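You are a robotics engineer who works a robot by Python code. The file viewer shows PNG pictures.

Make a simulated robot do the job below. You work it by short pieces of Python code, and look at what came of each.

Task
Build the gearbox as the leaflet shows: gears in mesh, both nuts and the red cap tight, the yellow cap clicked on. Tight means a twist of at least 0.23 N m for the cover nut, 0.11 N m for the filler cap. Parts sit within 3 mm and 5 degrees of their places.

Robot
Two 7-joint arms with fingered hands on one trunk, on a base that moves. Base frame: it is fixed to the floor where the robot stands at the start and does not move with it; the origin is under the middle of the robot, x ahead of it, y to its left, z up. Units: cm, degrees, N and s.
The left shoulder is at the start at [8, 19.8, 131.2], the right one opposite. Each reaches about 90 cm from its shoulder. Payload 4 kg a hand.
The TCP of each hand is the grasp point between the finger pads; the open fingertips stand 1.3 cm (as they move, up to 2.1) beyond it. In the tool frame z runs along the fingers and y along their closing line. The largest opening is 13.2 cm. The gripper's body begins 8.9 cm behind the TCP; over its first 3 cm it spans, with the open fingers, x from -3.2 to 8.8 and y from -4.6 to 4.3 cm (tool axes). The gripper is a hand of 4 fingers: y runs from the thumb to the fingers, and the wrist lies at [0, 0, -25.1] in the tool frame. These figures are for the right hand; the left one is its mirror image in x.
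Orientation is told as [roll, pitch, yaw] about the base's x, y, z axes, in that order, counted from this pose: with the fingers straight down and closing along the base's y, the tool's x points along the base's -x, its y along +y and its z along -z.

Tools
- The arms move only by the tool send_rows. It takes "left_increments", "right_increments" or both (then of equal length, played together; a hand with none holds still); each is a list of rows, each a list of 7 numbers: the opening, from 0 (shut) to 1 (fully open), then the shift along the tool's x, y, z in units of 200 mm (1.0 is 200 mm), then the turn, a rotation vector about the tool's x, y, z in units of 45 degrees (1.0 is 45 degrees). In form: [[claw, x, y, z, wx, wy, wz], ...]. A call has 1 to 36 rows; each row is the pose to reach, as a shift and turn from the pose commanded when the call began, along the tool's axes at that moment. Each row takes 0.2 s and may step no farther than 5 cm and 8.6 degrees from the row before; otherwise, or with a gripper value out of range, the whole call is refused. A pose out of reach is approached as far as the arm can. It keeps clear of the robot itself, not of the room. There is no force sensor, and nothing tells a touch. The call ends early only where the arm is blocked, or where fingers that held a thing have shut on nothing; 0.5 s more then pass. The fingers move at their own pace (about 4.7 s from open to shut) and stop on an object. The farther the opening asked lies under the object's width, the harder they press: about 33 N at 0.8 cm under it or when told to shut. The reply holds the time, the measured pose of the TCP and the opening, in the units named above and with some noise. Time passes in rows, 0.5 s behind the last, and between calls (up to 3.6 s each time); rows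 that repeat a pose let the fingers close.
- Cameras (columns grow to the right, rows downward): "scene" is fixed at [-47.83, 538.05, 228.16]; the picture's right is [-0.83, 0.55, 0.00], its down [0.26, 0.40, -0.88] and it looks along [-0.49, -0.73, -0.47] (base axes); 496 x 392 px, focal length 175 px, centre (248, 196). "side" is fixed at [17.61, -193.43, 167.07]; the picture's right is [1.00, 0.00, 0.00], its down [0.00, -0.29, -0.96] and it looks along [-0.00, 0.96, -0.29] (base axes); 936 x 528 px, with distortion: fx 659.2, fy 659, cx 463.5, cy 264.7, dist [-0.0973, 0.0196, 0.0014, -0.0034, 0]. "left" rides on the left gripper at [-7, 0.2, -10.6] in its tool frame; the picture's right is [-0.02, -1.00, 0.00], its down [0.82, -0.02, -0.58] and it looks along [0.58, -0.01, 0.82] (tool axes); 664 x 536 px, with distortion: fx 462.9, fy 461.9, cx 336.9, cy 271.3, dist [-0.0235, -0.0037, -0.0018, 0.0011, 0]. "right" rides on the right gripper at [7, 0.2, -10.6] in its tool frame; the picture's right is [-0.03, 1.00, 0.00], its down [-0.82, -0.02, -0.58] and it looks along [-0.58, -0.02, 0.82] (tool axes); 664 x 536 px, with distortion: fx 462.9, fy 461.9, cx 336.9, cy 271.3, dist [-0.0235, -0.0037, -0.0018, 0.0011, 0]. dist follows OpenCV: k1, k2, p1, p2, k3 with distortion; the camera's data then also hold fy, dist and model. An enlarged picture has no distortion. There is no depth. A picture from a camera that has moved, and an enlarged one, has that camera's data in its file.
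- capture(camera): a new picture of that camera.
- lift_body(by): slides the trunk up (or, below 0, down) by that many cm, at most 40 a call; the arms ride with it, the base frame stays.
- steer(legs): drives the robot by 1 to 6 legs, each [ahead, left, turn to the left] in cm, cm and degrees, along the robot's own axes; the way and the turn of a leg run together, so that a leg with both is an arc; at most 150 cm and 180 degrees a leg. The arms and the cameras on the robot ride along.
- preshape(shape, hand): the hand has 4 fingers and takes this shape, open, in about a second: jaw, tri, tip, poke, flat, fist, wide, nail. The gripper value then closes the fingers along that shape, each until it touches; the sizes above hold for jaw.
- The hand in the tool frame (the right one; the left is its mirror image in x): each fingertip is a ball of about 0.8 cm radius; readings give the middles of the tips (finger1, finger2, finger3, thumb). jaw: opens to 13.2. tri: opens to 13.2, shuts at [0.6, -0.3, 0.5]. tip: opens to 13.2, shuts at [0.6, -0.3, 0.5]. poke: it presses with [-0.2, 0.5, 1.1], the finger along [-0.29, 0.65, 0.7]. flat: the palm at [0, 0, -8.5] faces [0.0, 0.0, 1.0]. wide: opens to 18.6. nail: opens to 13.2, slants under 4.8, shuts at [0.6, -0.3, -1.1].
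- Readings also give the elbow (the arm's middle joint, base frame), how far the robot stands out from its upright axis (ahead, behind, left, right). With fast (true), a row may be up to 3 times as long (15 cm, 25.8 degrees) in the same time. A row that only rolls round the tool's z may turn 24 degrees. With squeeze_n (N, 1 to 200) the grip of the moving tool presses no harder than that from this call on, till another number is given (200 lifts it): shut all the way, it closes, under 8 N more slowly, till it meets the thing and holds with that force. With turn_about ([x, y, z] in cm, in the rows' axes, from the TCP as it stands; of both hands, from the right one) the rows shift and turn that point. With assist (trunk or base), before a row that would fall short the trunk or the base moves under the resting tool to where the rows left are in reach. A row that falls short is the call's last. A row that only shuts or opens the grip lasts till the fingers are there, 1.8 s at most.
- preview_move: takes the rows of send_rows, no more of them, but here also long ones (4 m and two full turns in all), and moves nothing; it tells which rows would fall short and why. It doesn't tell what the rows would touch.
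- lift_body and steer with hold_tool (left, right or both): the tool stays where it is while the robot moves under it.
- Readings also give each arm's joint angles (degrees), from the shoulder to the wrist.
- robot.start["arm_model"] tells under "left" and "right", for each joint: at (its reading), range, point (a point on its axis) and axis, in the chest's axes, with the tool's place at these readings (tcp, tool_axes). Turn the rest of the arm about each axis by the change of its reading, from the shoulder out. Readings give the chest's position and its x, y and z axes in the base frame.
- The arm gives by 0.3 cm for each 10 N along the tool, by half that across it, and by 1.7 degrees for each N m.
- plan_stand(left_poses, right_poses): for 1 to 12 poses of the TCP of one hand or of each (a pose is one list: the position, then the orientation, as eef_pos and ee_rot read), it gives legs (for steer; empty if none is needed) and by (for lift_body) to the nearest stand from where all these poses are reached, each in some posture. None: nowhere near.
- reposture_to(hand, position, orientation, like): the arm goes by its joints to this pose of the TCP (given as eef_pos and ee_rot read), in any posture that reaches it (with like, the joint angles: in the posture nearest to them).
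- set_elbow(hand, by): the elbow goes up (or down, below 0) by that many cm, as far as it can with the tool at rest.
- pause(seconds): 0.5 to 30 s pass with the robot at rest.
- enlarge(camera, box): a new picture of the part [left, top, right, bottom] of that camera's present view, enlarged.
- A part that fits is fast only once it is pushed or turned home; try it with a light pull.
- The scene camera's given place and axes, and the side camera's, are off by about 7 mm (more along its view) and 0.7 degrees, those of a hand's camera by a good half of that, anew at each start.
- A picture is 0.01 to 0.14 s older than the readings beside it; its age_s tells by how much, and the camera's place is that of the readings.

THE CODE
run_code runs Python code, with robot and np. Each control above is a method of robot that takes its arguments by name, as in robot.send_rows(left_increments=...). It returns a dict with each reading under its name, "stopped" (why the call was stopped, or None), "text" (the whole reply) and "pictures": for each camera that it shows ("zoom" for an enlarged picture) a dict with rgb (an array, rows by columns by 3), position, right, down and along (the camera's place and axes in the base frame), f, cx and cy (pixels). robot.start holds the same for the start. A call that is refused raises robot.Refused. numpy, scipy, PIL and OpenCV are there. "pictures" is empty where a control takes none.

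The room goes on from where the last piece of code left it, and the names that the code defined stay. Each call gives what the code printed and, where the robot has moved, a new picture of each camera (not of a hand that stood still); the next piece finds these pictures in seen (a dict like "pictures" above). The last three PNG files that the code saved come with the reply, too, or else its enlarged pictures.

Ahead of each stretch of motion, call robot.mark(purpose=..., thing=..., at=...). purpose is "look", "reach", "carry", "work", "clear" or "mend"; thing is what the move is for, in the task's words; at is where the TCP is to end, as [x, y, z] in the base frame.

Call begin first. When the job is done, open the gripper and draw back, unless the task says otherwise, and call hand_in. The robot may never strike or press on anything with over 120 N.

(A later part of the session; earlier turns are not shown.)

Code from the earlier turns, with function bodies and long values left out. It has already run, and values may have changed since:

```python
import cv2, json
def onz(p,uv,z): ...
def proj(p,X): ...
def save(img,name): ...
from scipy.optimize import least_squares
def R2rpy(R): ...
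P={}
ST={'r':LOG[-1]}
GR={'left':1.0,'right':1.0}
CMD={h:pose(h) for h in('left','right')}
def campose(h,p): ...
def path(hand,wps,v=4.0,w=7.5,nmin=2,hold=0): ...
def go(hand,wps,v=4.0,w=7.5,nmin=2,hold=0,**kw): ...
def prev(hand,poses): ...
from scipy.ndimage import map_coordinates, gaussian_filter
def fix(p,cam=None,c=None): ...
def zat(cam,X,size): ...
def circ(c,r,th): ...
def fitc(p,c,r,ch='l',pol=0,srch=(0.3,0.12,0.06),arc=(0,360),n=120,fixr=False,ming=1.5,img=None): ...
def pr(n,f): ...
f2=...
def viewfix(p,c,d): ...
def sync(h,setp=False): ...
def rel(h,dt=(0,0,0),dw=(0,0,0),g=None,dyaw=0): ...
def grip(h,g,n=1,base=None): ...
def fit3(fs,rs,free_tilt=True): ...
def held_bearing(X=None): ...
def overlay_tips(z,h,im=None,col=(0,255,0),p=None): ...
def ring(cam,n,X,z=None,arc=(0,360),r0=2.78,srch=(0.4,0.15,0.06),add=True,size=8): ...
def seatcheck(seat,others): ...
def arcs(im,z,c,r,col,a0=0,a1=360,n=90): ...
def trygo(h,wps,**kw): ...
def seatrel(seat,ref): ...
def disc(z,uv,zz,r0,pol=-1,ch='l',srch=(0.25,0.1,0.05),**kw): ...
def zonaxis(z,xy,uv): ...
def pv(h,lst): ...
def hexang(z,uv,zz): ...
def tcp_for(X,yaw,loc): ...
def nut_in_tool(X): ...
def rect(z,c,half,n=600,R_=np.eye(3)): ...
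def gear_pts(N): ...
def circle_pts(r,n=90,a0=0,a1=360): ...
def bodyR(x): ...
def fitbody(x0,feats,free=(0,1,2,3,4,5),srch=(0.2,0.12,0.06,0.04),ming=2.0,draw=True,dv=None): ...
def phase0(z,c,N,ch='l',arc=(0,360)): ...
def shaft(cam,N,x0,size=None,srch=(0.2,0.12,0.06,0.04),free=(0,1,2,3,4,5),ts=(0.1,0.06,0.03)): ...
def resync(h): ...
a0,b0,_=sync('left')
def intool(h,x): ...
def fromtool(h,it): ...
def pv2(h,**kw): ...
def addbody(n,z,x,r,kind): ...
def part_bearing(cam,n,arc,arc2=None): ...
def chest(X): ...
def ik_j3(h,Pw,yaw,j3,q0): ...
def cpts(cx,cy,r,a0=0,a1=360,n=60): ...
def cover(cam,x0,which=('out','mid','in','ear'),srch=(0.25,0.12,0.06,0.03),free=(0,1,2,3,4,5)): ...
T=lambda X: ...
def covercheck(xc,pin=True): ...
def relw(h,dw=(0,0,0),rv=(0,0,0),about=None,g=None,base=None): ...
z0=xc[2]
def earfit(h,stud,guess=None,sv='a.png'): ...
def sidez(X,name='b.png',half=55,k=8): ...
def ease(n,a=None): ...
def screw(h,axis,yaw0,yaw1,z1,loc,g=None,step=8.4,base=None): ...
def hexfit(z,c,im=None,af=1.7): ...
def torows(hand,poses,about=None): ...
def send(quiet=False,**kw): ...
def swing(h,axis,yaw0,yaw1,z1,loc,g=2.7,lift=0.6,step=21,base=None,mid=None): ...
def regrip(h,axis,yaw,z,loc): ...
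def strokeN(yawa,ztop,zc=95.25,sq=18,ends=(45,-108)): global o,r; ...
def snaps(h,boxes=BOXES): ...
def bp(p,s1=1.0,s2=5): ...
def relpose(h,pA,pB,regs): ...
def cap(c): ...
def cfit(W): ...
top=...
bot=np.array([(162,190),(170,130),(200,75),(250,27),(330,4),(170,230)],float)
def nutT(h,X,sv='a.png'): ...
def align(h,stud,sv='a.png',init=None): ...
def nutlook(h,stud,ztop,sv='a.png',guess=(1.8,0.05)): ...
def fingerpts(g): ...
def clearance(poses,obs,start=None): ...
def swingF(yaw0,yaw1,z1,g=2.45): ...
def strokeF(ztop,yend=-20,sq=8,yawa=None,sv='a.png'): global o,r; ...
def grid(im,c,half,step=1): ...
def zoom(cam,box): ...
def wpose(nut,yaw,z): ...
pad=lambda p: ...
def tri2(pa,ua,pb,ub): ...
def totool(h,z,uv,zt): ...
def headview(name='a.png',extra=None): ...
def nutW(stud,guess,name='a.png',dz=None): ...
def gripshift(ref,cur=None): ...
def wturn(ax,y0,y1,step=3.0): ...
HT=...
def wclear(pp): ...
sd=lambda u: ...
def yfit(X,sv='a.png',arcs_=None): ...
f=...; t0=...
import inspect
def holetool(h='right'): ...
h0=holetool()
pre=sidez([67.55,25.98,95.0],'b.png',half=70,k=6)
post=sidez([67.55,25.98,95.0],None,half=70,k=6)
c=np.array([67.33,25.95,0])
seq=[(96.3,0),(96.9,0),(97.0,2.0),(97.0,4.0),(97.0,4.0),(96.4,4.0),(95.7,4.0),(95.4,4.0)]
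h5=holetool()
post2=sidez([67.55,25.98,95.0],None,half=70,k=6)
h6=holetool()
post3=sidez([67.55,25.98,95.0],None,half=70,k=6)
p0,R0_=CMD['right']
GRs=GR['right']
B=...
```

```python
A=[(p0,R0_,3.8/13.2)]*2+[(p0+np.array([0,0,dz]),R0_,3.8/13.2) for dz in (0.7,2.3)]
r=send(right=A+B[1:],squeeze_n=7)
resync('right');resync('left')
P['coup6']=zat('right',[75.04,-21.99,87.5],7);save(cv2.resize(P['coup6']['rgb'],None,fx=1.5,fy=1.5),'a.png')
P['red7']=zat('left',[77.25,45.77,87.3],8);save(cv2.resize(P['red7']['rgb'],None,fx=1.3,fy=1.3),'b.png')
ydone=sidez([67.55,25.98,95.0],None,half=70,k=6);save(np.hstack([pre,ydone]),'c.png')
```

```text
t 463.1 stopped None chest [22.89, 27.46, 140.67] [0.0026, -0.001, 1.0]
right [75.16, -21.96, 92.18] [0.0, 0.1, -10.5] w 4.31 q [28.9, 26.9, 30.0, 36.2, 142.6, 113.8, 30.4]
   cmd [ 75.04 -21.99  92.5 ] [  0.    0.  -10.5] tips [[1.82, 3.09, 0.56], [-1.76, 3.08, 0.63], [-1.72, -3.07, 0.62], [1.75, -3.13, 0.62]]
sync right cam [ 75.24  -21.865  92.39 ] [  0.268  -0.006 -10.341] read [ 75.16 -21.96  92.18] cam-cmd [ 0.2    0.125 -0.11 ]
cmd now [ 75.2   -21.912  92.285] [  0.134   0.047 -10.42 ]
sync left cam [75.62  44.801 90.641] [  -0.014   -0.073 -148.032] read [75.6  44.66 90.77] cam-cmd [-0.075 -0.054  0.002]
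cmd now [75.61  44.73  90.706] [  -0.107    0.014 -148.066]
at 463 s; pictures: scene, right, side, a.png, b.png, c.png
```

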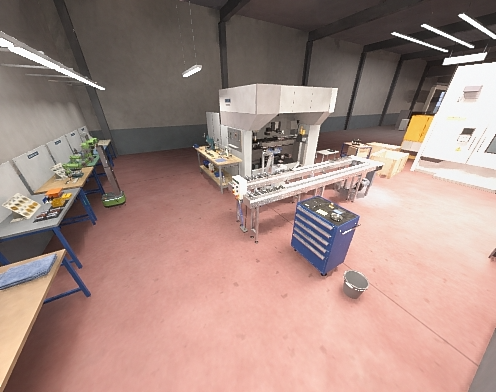

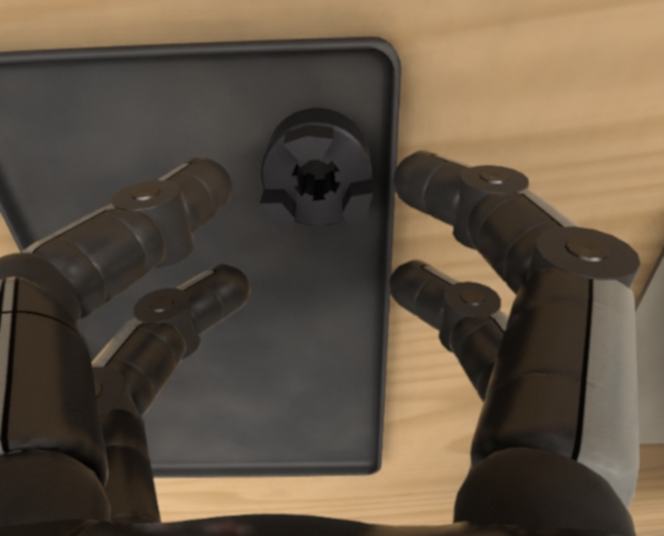

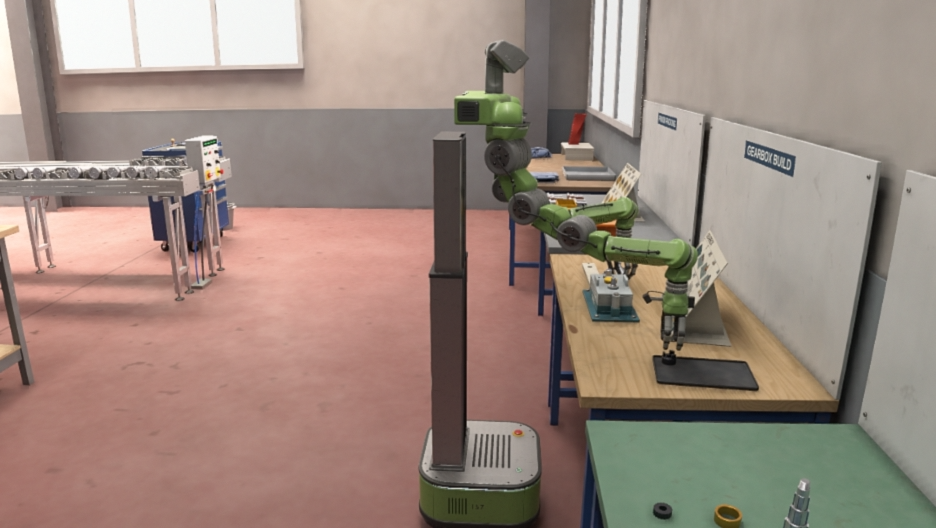

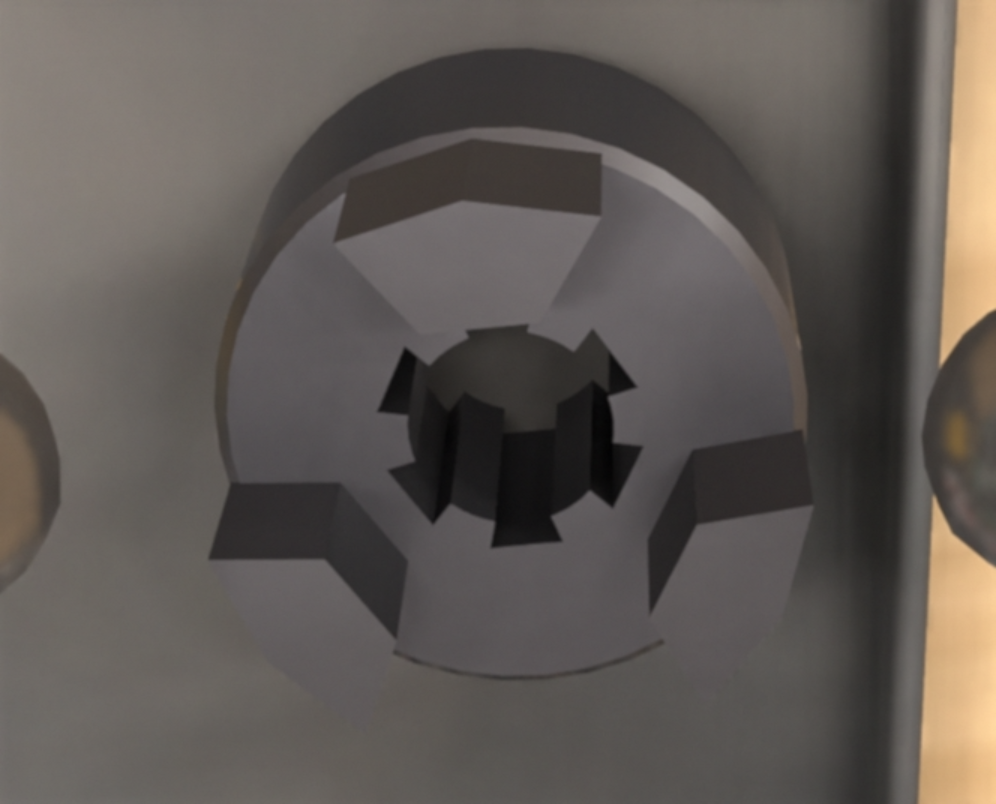

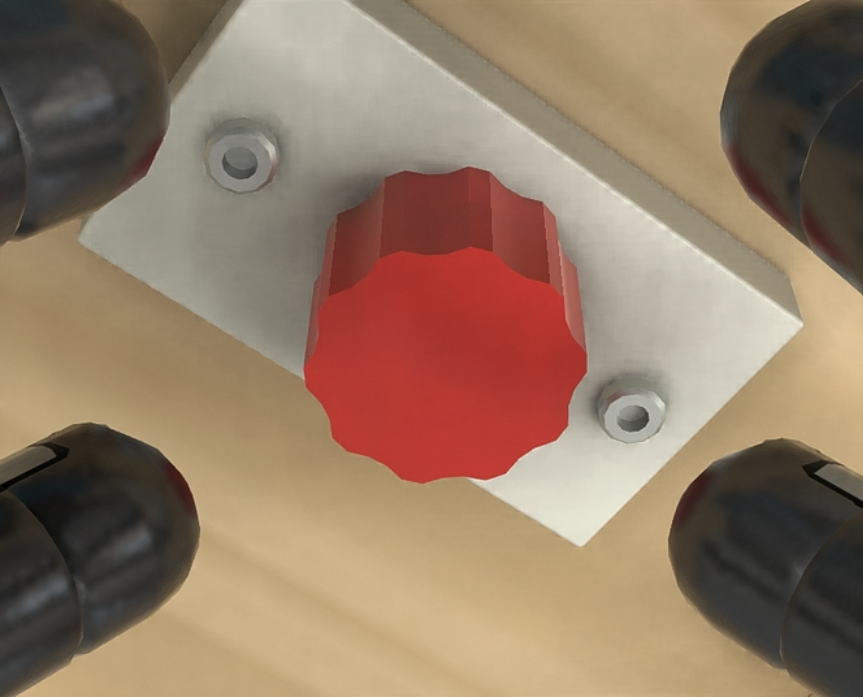

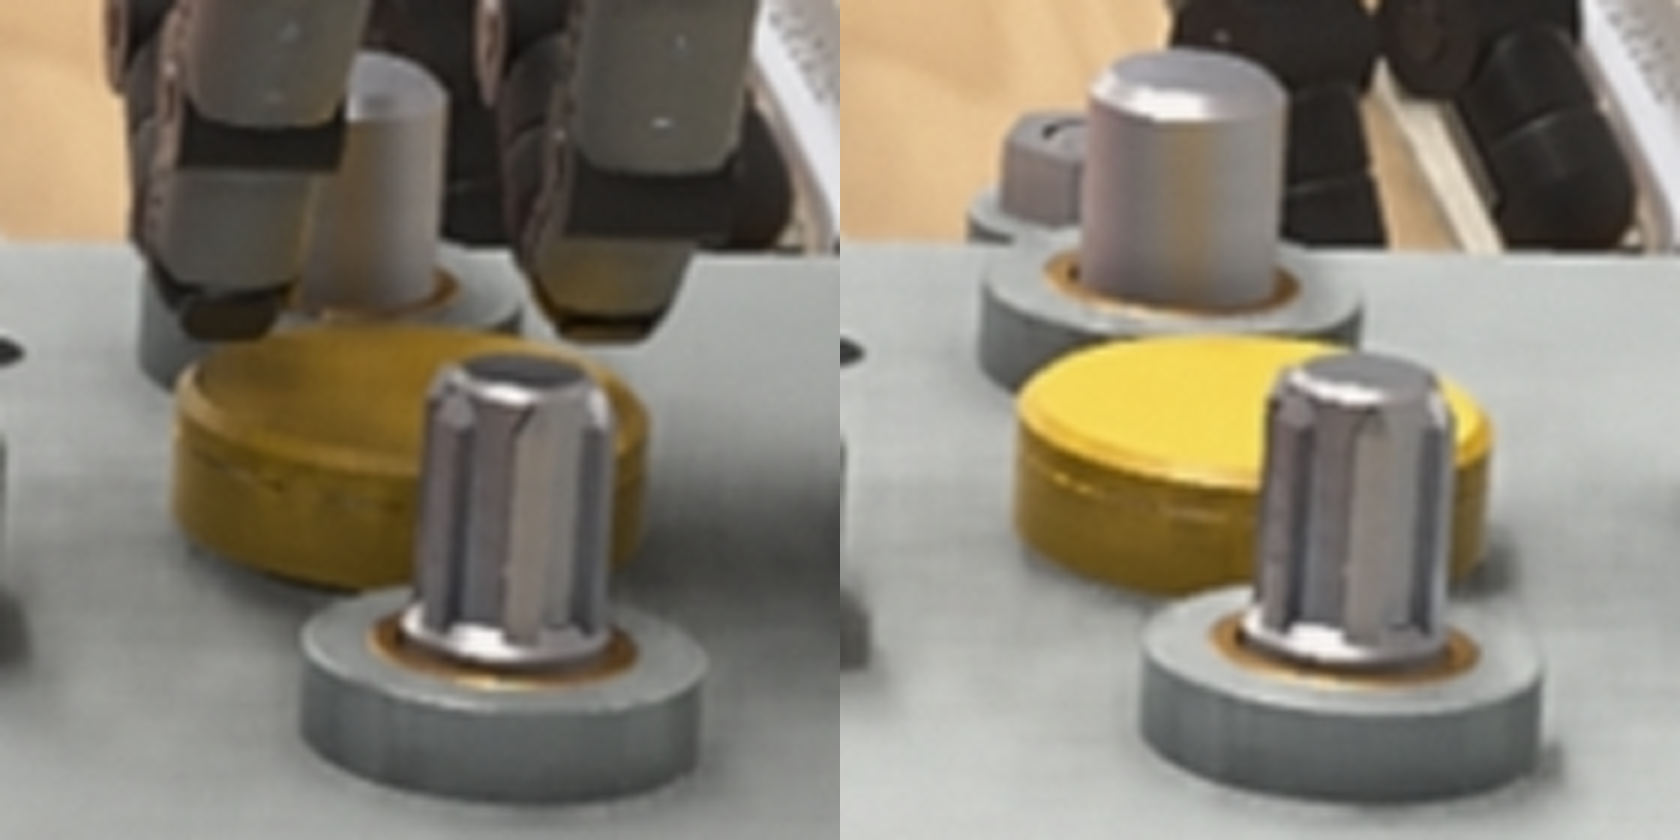

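```python
def knobfit(X,h='left',z=None,sv='a.png',arc=None):
    """fit the 10-fluted outline of the knob's top face at height X[2]"""
    z=z or zat(h,X,7);pf=fix(z);I=gaussian_filter(z['rgb'].astype(float),(1,1,0));c=np.array(X,float);th=np.radians(np.arange(0,360,2.))
    red=I[...,0]-(I[...,1]+I[...,2])/2
    for it in range(3):
        rr=np.linspace(0.5,1.8,131);U=np.stack([proj(pf,circ(c,r_,th)) for r_ in rr],1);V=map_coordinates(red,[U[...,1],U[...,0]],order=1,mode='nearest')
        G=-np.gradient(V,axis=1);k=np.array([ (lambda idx:(idx[0]+g[idx[0]:idx[0]+6].argmax()) if len(idx) else 0)(np.nonzero(g>2.2)[0]) for g in G]);uv=U[np.arange(len(th)),k][k>0]
        W=onz(pf,uv,c[2])[:,:2]
        def f(x):
            d=W-x[:2];a=np.arctan2(d[:,1],d[:,0]);return np.hypot(*d.T)-x[2]-x[3]*np.cos(10*a)-x[4]*np.sin(10*a)
        s=least_squares(f,[c[0],c[1],1.3,0,0],loss='cauchy',f_scale=0.08);s=least_squares(f,s.x,loss='cauchy',f_scale=0.02);c[:2]=s.x[:2]
    e=f(s.x);g=np.abs(e)<0.04;ang=np.degrees(np.arctan2(s.x[4],s.x[3]))/10%36;a,b=campose(h,z)
    print('knob',c,'r',round(s.x[2],3),'amp',round(np.hypot(*s.x[3:]),3),'ridge',round(ang,1),'n',g.sum(),'in tool',b.T@(c-a),'yaw',R2rpy(b)[2]%360)
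    im=z['rgb'].copy()
    for u in uv[g]: cv2.circle(im,(int(round(u[0])),int(round(u[1]))),1,(0,255,0),-1)
    if sv: save(cv2.resize(im,None,fx=1.3,fy=1.3),sv)
    return c,s.x[2],ang,b.T@(c-a),z
o=knobfit([77.25,45.77,87.66],z=P['red7'])
print(ST['r']['left_fingertips'],ST['r']['left_joint angles'])
```

```text
knob [77.182 45.842 87.66 ] r 1.251 amp 0.053 ridge 19.0 n 180 in tool [ 1.88  -0.056  2.979] yaw 211.96798843611484
[[-1.8, 2.7, 0.47], [1.76, 2.72, 0.51], [1.92, -2.73, 0.45], [-1.78, -2.7, 0.47]] [1.0, -3.2, 45.6, 58.3, 44.0, -125.4, -11.3]
at 463 s; pictures: a.png
```

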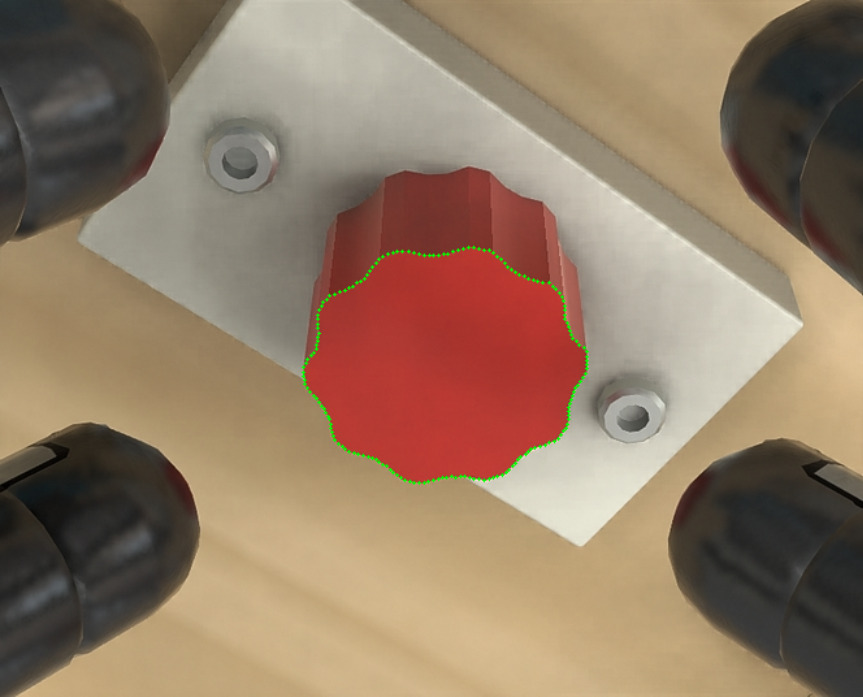

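```python
sc=onz(fix(P['red7']),np.array([[240,160],[633,417]])/1.3,86.35);print(sc,np.degrees(np.arctan2(*(sc[:,:2]-o[0][:2]).T[::-1])),np.linalg.norm(sc[:,:2]-o[0][:2],axis=1))
p0,R0_=CMD['left'];K=p0+R0_@o[3];print(K)
LR=np.array([1.82,0,0.12])
T=tcp_for(K,199,LR);print(T)
B=path('left',[(tcp_for(K+[0,0,1.5],202,LR),202,3.5),(T,199,3.5)],v=0.9)
print(len(B),clearance(B,{'s1':(sc[0,:2],0.4,86.35),'s2':(sc[1,:2],0.4,86.35),'k':(K[:2],1.31,87.66)}))
robot.mark(purpose='reach',thing='red cap',at=[float(x) for x in T])
r=send(left=B)
o2=knobfit(o[0])
```

```text
[[76.992 43.441 86.35 ]
 [77.291 48.211 86.35 ]] [-94.507  87.347] [2.409 2.371]
[77.174 45.778 87.727]
[75.453 45.185 87.847]
5 {'s1': np.float64(0.34), 's2': np.float64(0.33), 'k': np.float64(0.42)}
t 464.6 stopped None chest [22.89, 27.48, 140.67] [0.0026, -0.0009, 1.0]
left [75.5, 45.09, 87.88] [0.0, -0.3, -160.7] w 3.51 q [1.6, -1.2, 39.7, 58.5, 41.0, -119.9, -27.8]
   cmd [75.453 45.185 87.847] [   0.    0. -161.] tips [[-1.81, 2.65, 0.46], [1.88, 2.53, 0.44], [1.81, -2.58, 0.51], [-1.75, -2.57, 0.51]]
knob [77.19  45.939 87.66 ] r 1.262 amp 0.053 ridge 19.0 n 180 in tool [ 1.851 -0.111  0.202] yaw 199.36315500502155
at 465 s; pictures: scene, left, side, a.png
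```

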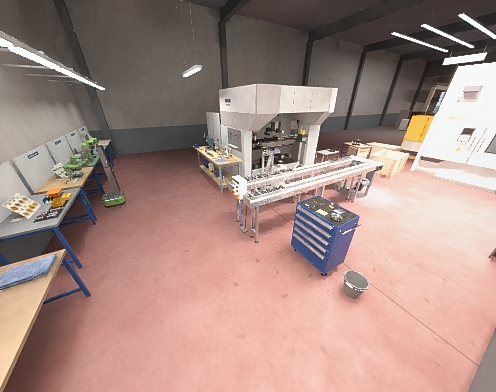

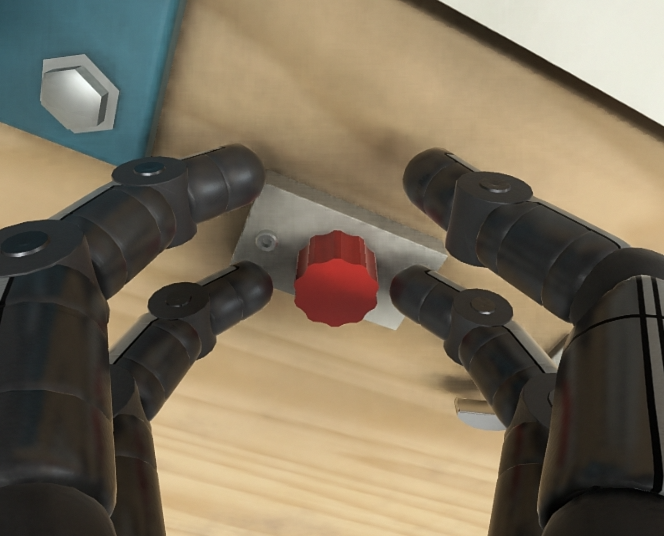

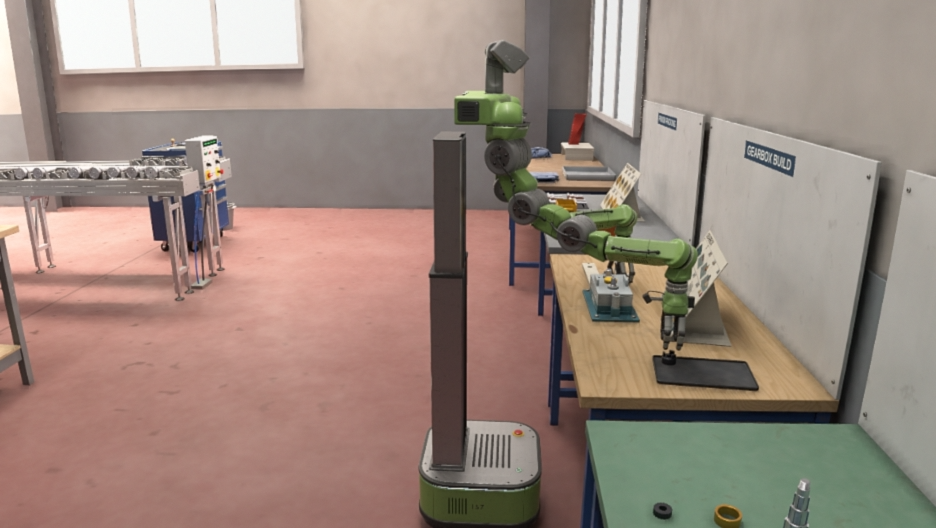

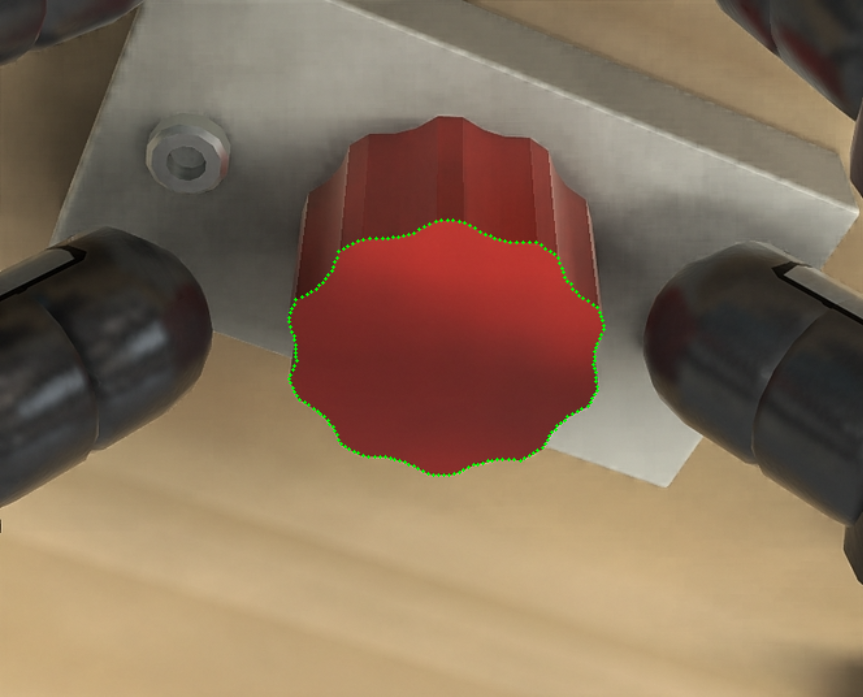

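```python
p1,e1,_=rel('left',(0,-0.11,0.03));R1=CMD['left'][1]
r=send(left=[(p1,R1,3.0/13.2)]+[(p1,R1,0)]*3,squeeze_n=7)
o3=knobfit(o[0])
```

```text
t 467.4 stopped None chest [22.89, 27.48, 140.67] [0.0027, -0.0009, 1.0]
left [75.42, 45.05, 87.92] [0.0, -0.3, -160.7] w 0.62 q [1.8, -1.3, 39.8, 58.6, 41.0, -120.0, -27.9]
   cmd [75.417 45.289 87.817] [   0.    0. -161.] tips [[-1.77, 0.71, 0.53], [1.72, 1.91, 0.33], [1.83, -1.95, 0.53], [-1.81, -0.54, 0.51]]
knob [77.205 45.969 87.66 ] r 1.256 amp 0.052 ridge 21.6 n 158 in tool [1.831 0.023 0.13 ] yaw 199.3729229686216
at 467 s; pictures: scene, left, side, a.png
```

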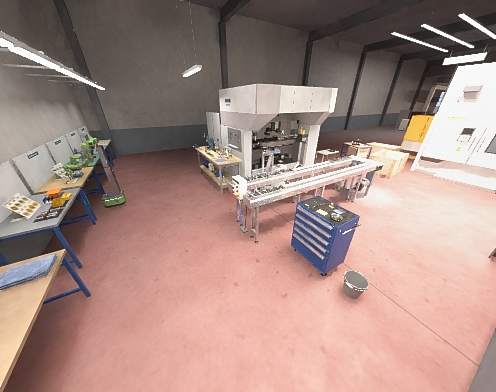

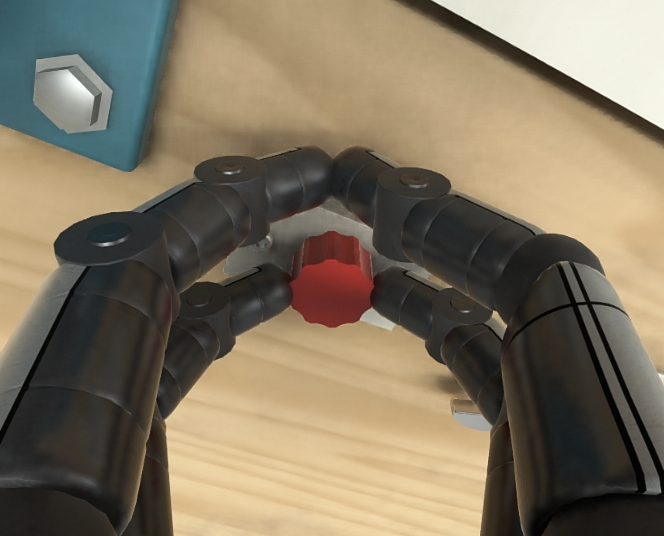

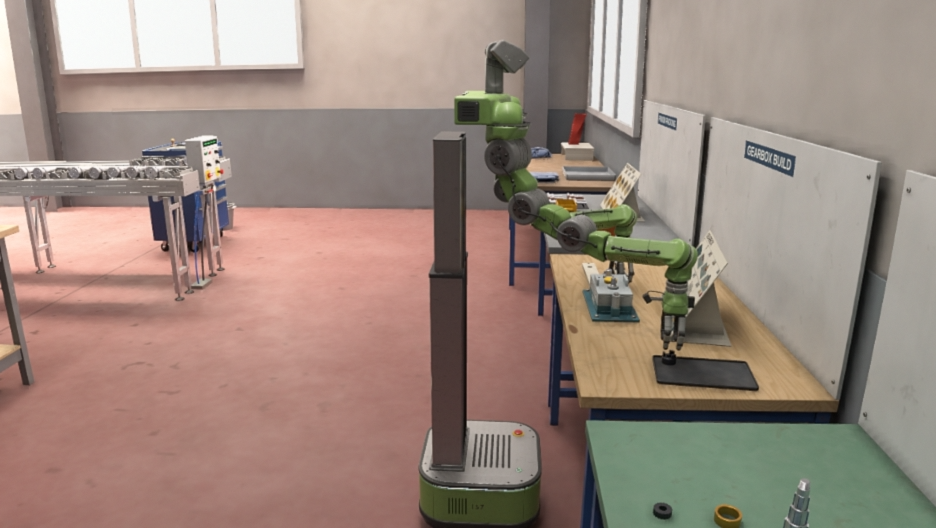

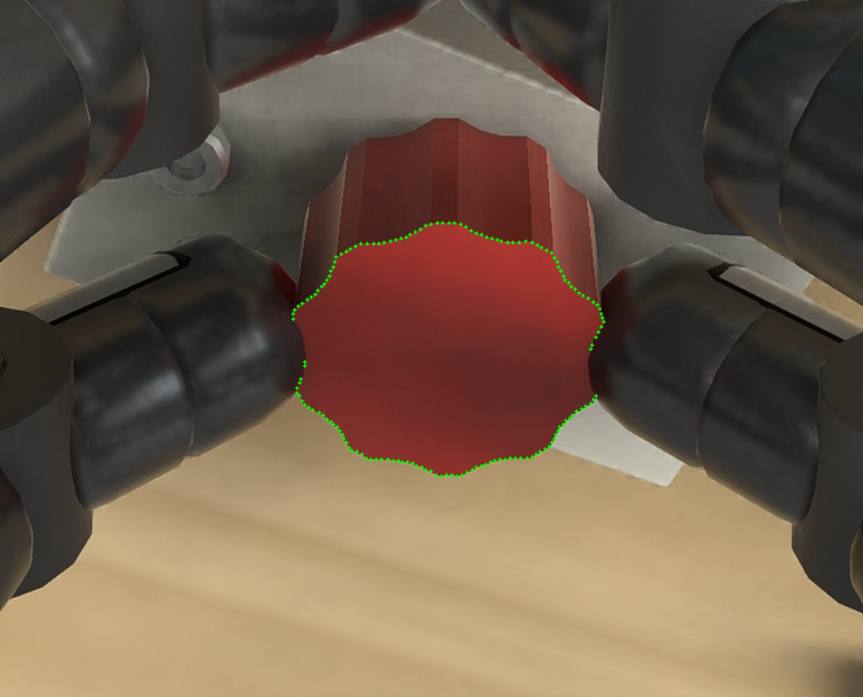

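```python
robot.mark(purpose='carry',thing='red cap',at=[62.83,31.36,96.5])
r=go('left',[rel('left',(0,0,-3.5))],v=0.7)
a,b,_=sync('left');KT=o3[3].copy()
o4=knobfit(a+b@KT)
```

```text
t 469.1 stopped None chest [22.88, 27.49, 140.67] [0.0026, -0.0009, 1.0]
left [75.47, 45.33, 91.43] [0.0, -0.2, -160.7] w 0.88 q [2.0, -3.3, 45.8, 59.3, 45.5, -127.4, -23.5]
   cmd [75.417 45.289 91.317] [   0.    0. -161.] tips [[-1.77, 0.71, 0.53], [1.72, 1.91, 0.33], [1.83, -1.95, 0.53], [-1.81, -0.56, 0.45]]
sync left cam [75.345 45.504 91.343] [   0.007   -0.384 -160.73 ] read [75.47 45.33 91.43] cam-cmd [-0.072  0.215  0.026]
knob [77.043 46.083 91.201] r 1.253 amp 0.051 ridge 21.4 n 153 in tool [1.818 0.022 0.117] yaw 199.26948354476576
at 469 s; pictures: scene, left, side, a.png
```

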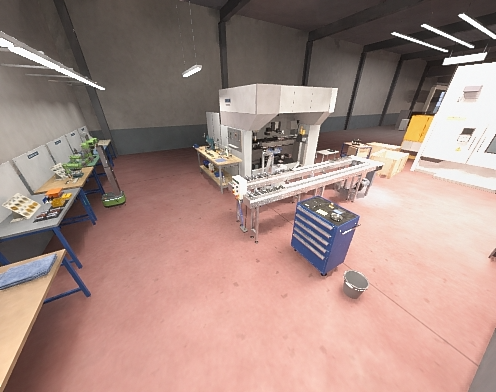

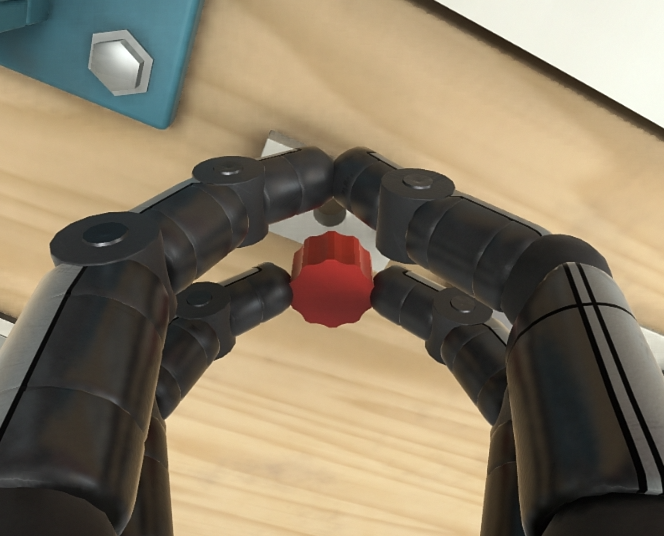

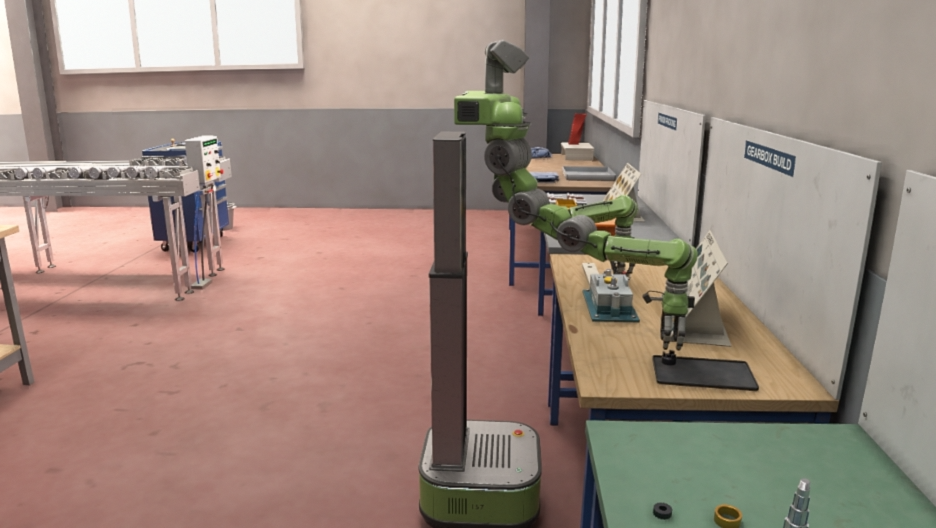

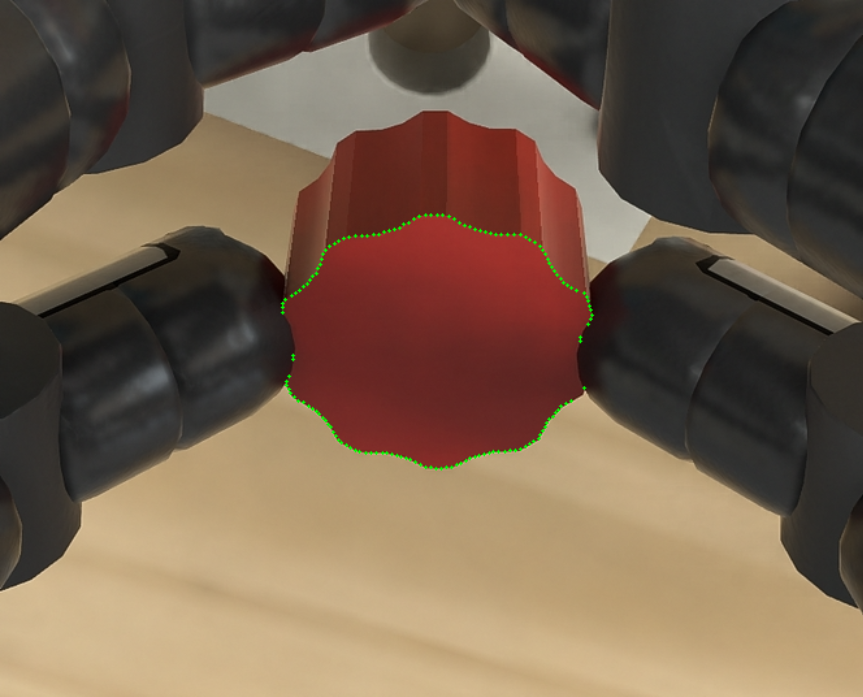

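```python
KT=np.array([1.81,0.02,0.11]);FH=np.array([64.36,32.35,93.7])
B=path('left',[(tcp_for([76.3,45.1,96.3],201,KT),201,None),(tcp_for([71.5,40.2,99.3],206,KT),206,None),(tcp_for([64.36,32.3,98.4],213,KT),213,None)],v=3.0)
OBS={'in':([67.87,31.52],0.95,96.9),'inboss':([67.87,31.52],1.83,94.73),'yel':([67.55,25.98],2.31,95.15),'nut':([68.19,37.0],1.1,94.46),'tab':([62.68,28.2],0.43,96.2),'tab2':([62.64,27.5],0.43,96.2),'tab3':([62.6,26.8],0.43,96.2)}
print(len(B),clearance(B,OBS));prev('left',B)
r=send(left=B)
a,b,_=sync('left');o5=knobfit(a+b@KT,sv=None)
z=zat('left',a+b@np.array([1.8,0,3.0]),9);save(cv2.resize(z['rgb'],None,fx=1.5,fy=1.5),'a.png');P['fill2']=z
sidez([64.36,32.35,96],'b.png',half=70,k=6);
```

```text
10 {'in': np.float64(1.25), 'inboss': np.float64(2.7), 'yel': np.float64(4.0), 'nut': np.float64(3.43), 'tab': np.float64(1.42), 'tab2': np.float64(1.82), 'tab3': np.float64(2.28)}
10 rows every row is in reach
left fingertips at the last pose, as now bent (base frame): [[61.7, 29.7, 98.1], [65.4, 30.6, 98.2], [63.3, 33.8, 98.1], [61.0, 30.8, 98.2]]
t 473.5 stopped None chest [22.79, 27.37, 140.5] [0.0021, -0.0012, 1.0]
left [62.73, 31.38, 98.65] [-0.2, 0.1, -146.9] w 0.9 q [-22.8, -34.6, 77.2, 67.5, 55.6, -142.5, 25.3]
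   cmd [62.831 31.331 98.51 ] [   0.    0. -147.] tips [[-1.77, 0.71, 0.53], [1.72, 1.91, 0.33], [1.83, -1.95, 0.53], [-1.81, -0.56, 0.45]]
sync left cam [62.774 31.623 98.654] [  -0.003    0.036 -146.815] read [62.73 31.38 98.65] cam-cmd [-0.057  0.292  0.144]
knob [64.313 32.592 98.546] r 1.257 amp 0.053 ridge 35.3 n 153 in tool [1.815 0.023 0.106] yaw 213.182668004093
at 474 s; pictures: scene, left, side, a.png, b.png
```

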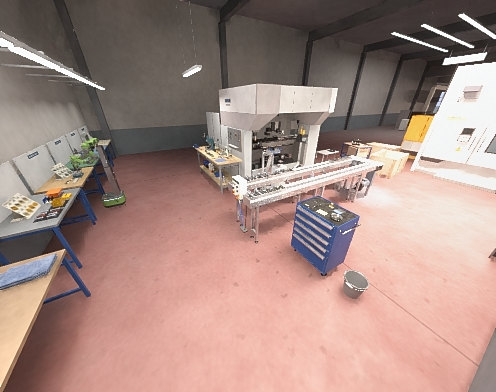

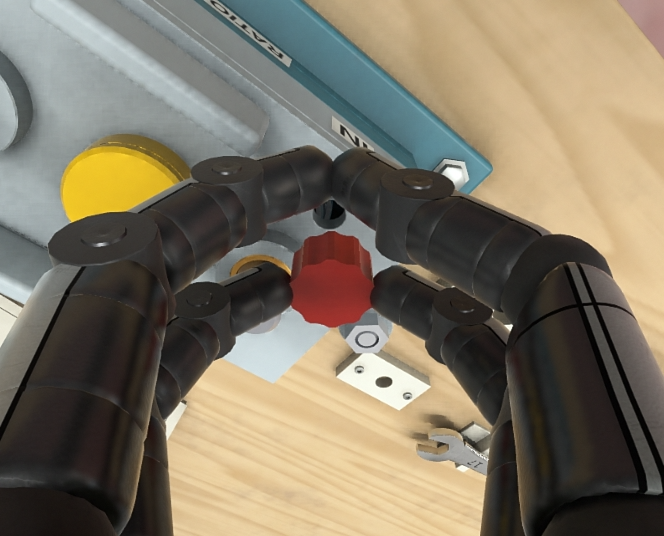

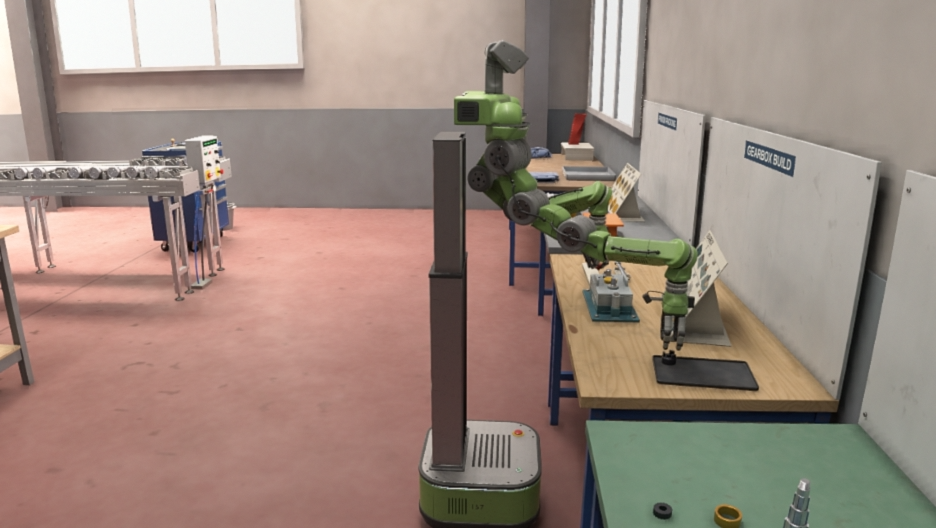

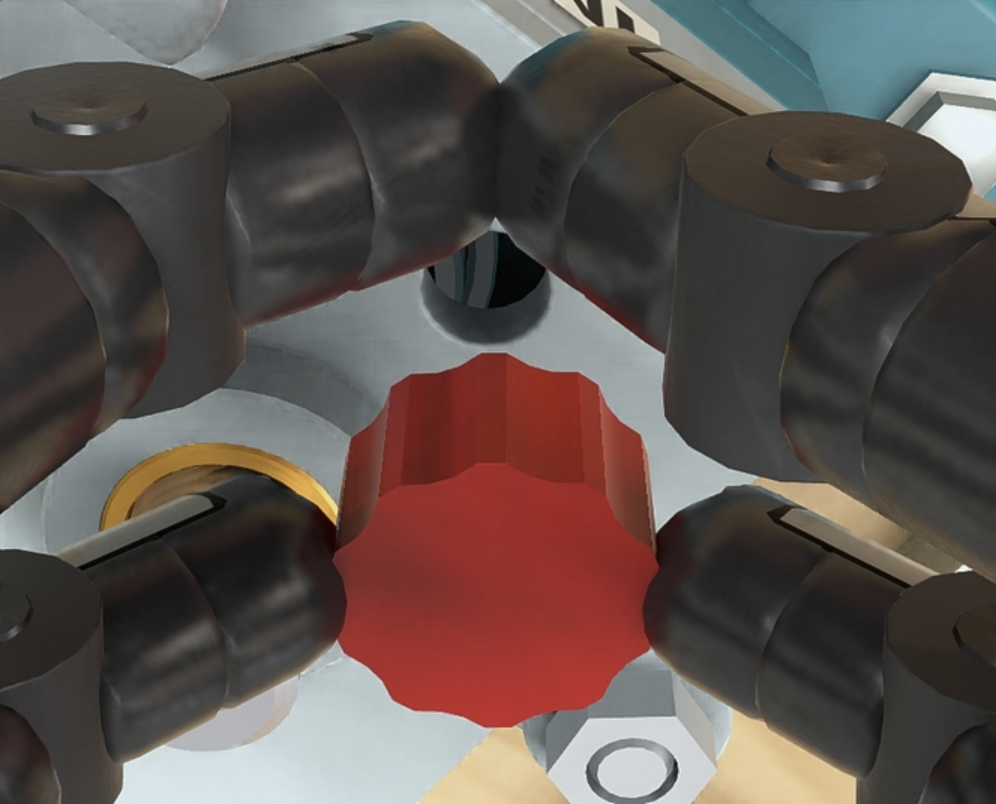

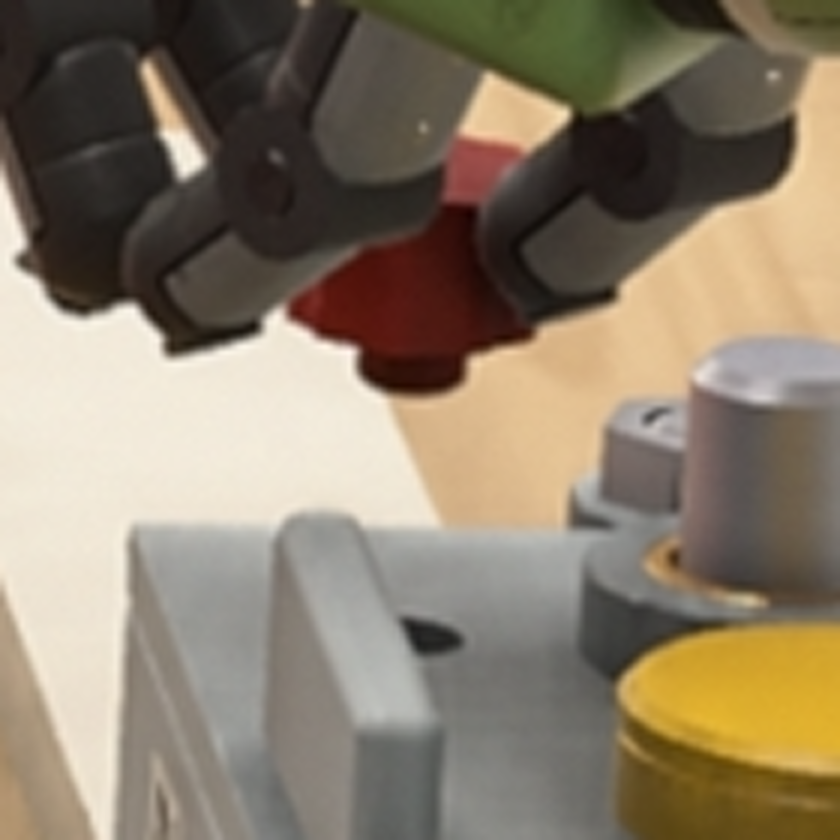

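```python
z=P['fill2'];a,b=campose('left',z);im=z['rgb'].copy()
c0=onz(fix(z),np.array([[486,286]])/1.5,93.7)[0]
f=fitc(z,c0,0.635,'l',1,srch=(0.15,0.06,0.04),arc=(33-100,33+100),img=im);pr('hole',f);HT=b.T@(f['c']-a);print('hole in tool',HT)
f2=fitc(z,c0,0.635,'l',1,srch=(0.15,0.06,0.04),arc=(33-100,33+100),fixr=True);print(b.T@(f2['c']-a))
print('near/far edge',totool('left',z,np.array([[490,231],[487,343]])/1.5,HT[2]))
# knob tilt: ridge ends top / bottom
top=np.array([[490,462],[389,489],[593,484]])/1.5;bot=np.array([[494,352],[401,379],[589,378]])/1.5
print(totool('left',z,top,0.11));
for hh in (1.5,1.56,1.6): print(hh,totool('left',z,bot,0.11+hh)-totool('left',z,top,0.11))
# same on the holder, untouched
z0=o2[4];t0=np.array([[448,220],[347,245],[549,248]])/1.3;b0=np.array([[450,116],[359,139],[540,144]])/1.3
for hh in (1.5,1.56,1.6): print('ref',hh,totool('left',z0,b0,0.13+hh)-totool('left',z0,t0,0.13))
save(cv2.resize(im[100:380,180:480],None,fx=3.5,fy=3.5,interpolation=cv2.INTER_CUBIC),'a.png')
```

```text
Traceback (most recent call last):
  File "code178", line 3, in <module>
    f=fitc(z,c0,0.635,'l',1,srch=(0.15,0.06,0.04),arc=(33-100,33+100),img=im);pr('hole',f);HT=b.T@(f['c']-a);print('hole in tool',HT)
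  File "code10", line 25, in fitc
    rr=np.linspace(-s,s,61);U=np.stack([proj(pf,circ(c,r+d,th)) for d in rr],1)
                                                ~~~~^^^^^^^^^^
  File "code10", line 17, in circ
    def circ(c,r,th): return np.c_[c[0]+r*np.cos(th),c[1]+r*np.sin(th),np.full(len(th),c[2])]
                                   ~^^^
IndexError: too many indices for array: array is 0-dimensional, but 1 were indexed
at 474 s; pictures: none, as the robot has not moved
```

```python
c0=np.ravel(onz(fix(z),np.array([[486,286]])/1.5,93.7))
f=fitc(z,c0,0.635,'l',1,srch=(0.15,0.06,0.04),arc=(33-100,33+100),img=im);pr('hole',f);HT=b.T@(f['c']-a);print('hole in tool',HT)
f2=fitc(z,c0,0.635,'l',1,srch=(0.15,0.06,0.04),arc=(33-100,33+100),fixr=True);print(b.T@(f2['c']-a))
print('near/far edge',totool('left',z,np.array([[490,231],[487,343]])/1.5,HT[2]))
top=np.array([[490,462],[389,489],[593,484]])/1.5;bot=np.array([[494,352],[401,379],[589,378]])/1.5
print(totool('left',z,top,0.11));
for hh in (1.56,): print(hh,totool('left',z,bot,0.11+hh)-totool('left',z,top,0.11))
z0=o2[4];t0=np.array([[448,220],[347,245],[549,248]])/1.3;b0=np.array([[450,116],[359,139],[540,144]])/1.3
for hh in (1.56,): print('ref',hh,totool('left',z0,b0,0.13+hh)-totool('left',z0,t0,0.13))
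save(cv2.resize(im[100:380,180:480],None,fx=3.5,fy=3.5,interpolation=cv2.INTER_CUBIC),'a.png')
```

```text
hole [64.266 32.416 93.7  ] r 0.642 rms 0.0063 n 118
hole in tool [1.672 0.148 4.944]
[1.68  0.147 4.944]
near/far edge [[1.048 0.121 4.944]
 [2.302 0.131 4.944]]
[[ 0.509  0.079  0.11 ]
 [ 0.768  0.825  0.11 ]
 [ 0.687 -0.687  0.11 ]]
1.56 [[-0.02  -0.016  1.56 ]
 [-0.008 -0.01   1.56 ]
 [ 0.027 -0.026  1.56 ]]
ref 1.56 [[-0.008 -0.018  1.56 ]
 [-0.016 -0.028  1.56 ]
 [ 0.005 -0.     1.56 ]]
at 474 s; pictures: a.png
```

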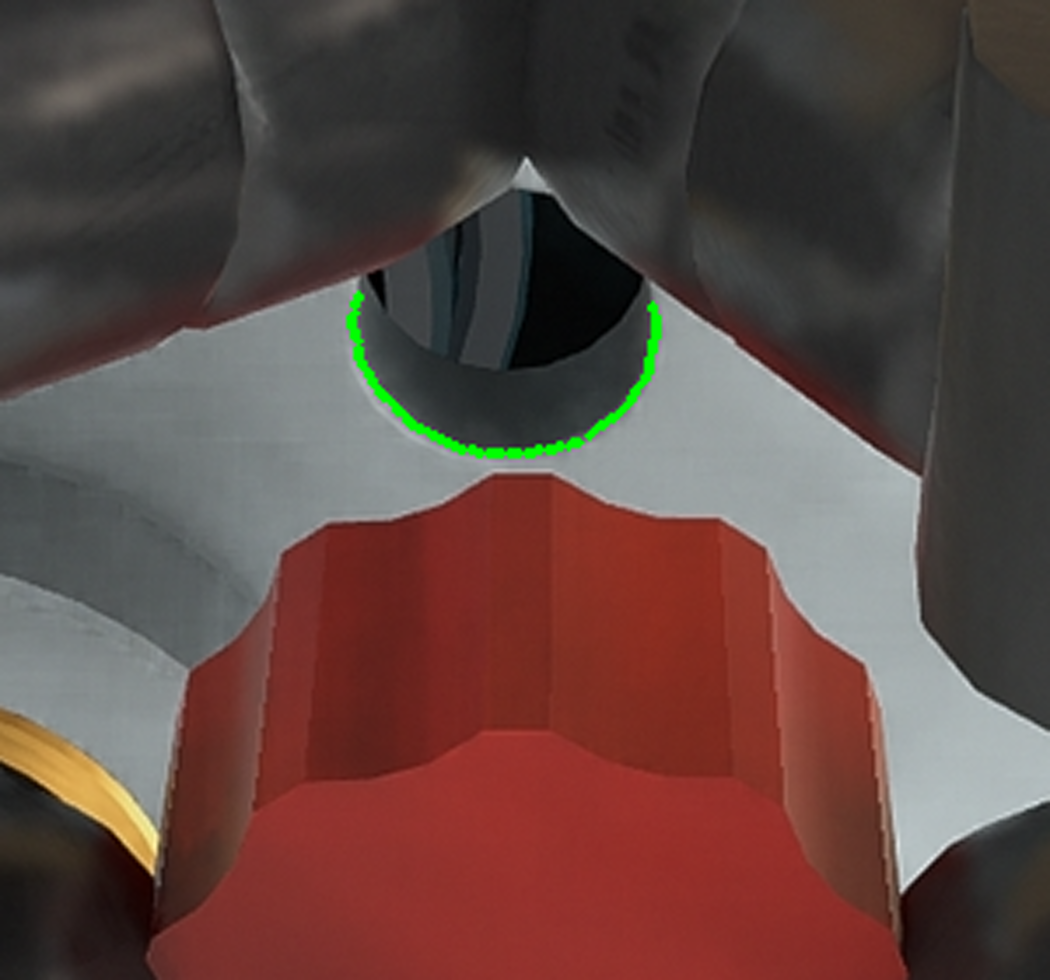

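```python
pL=cap('left');pL['cam']='left';P['fill3']=pL
im=rect(pL,[64.3,31,96.2],6) if False else None
zt=zat('left',[62.7,28.0,96.2],7);save(cv2.resize(zt['rgb'],None,fx=1.5,fy=1.5),'a.png')
```

```text
at 476 s; pictures: a.png
```

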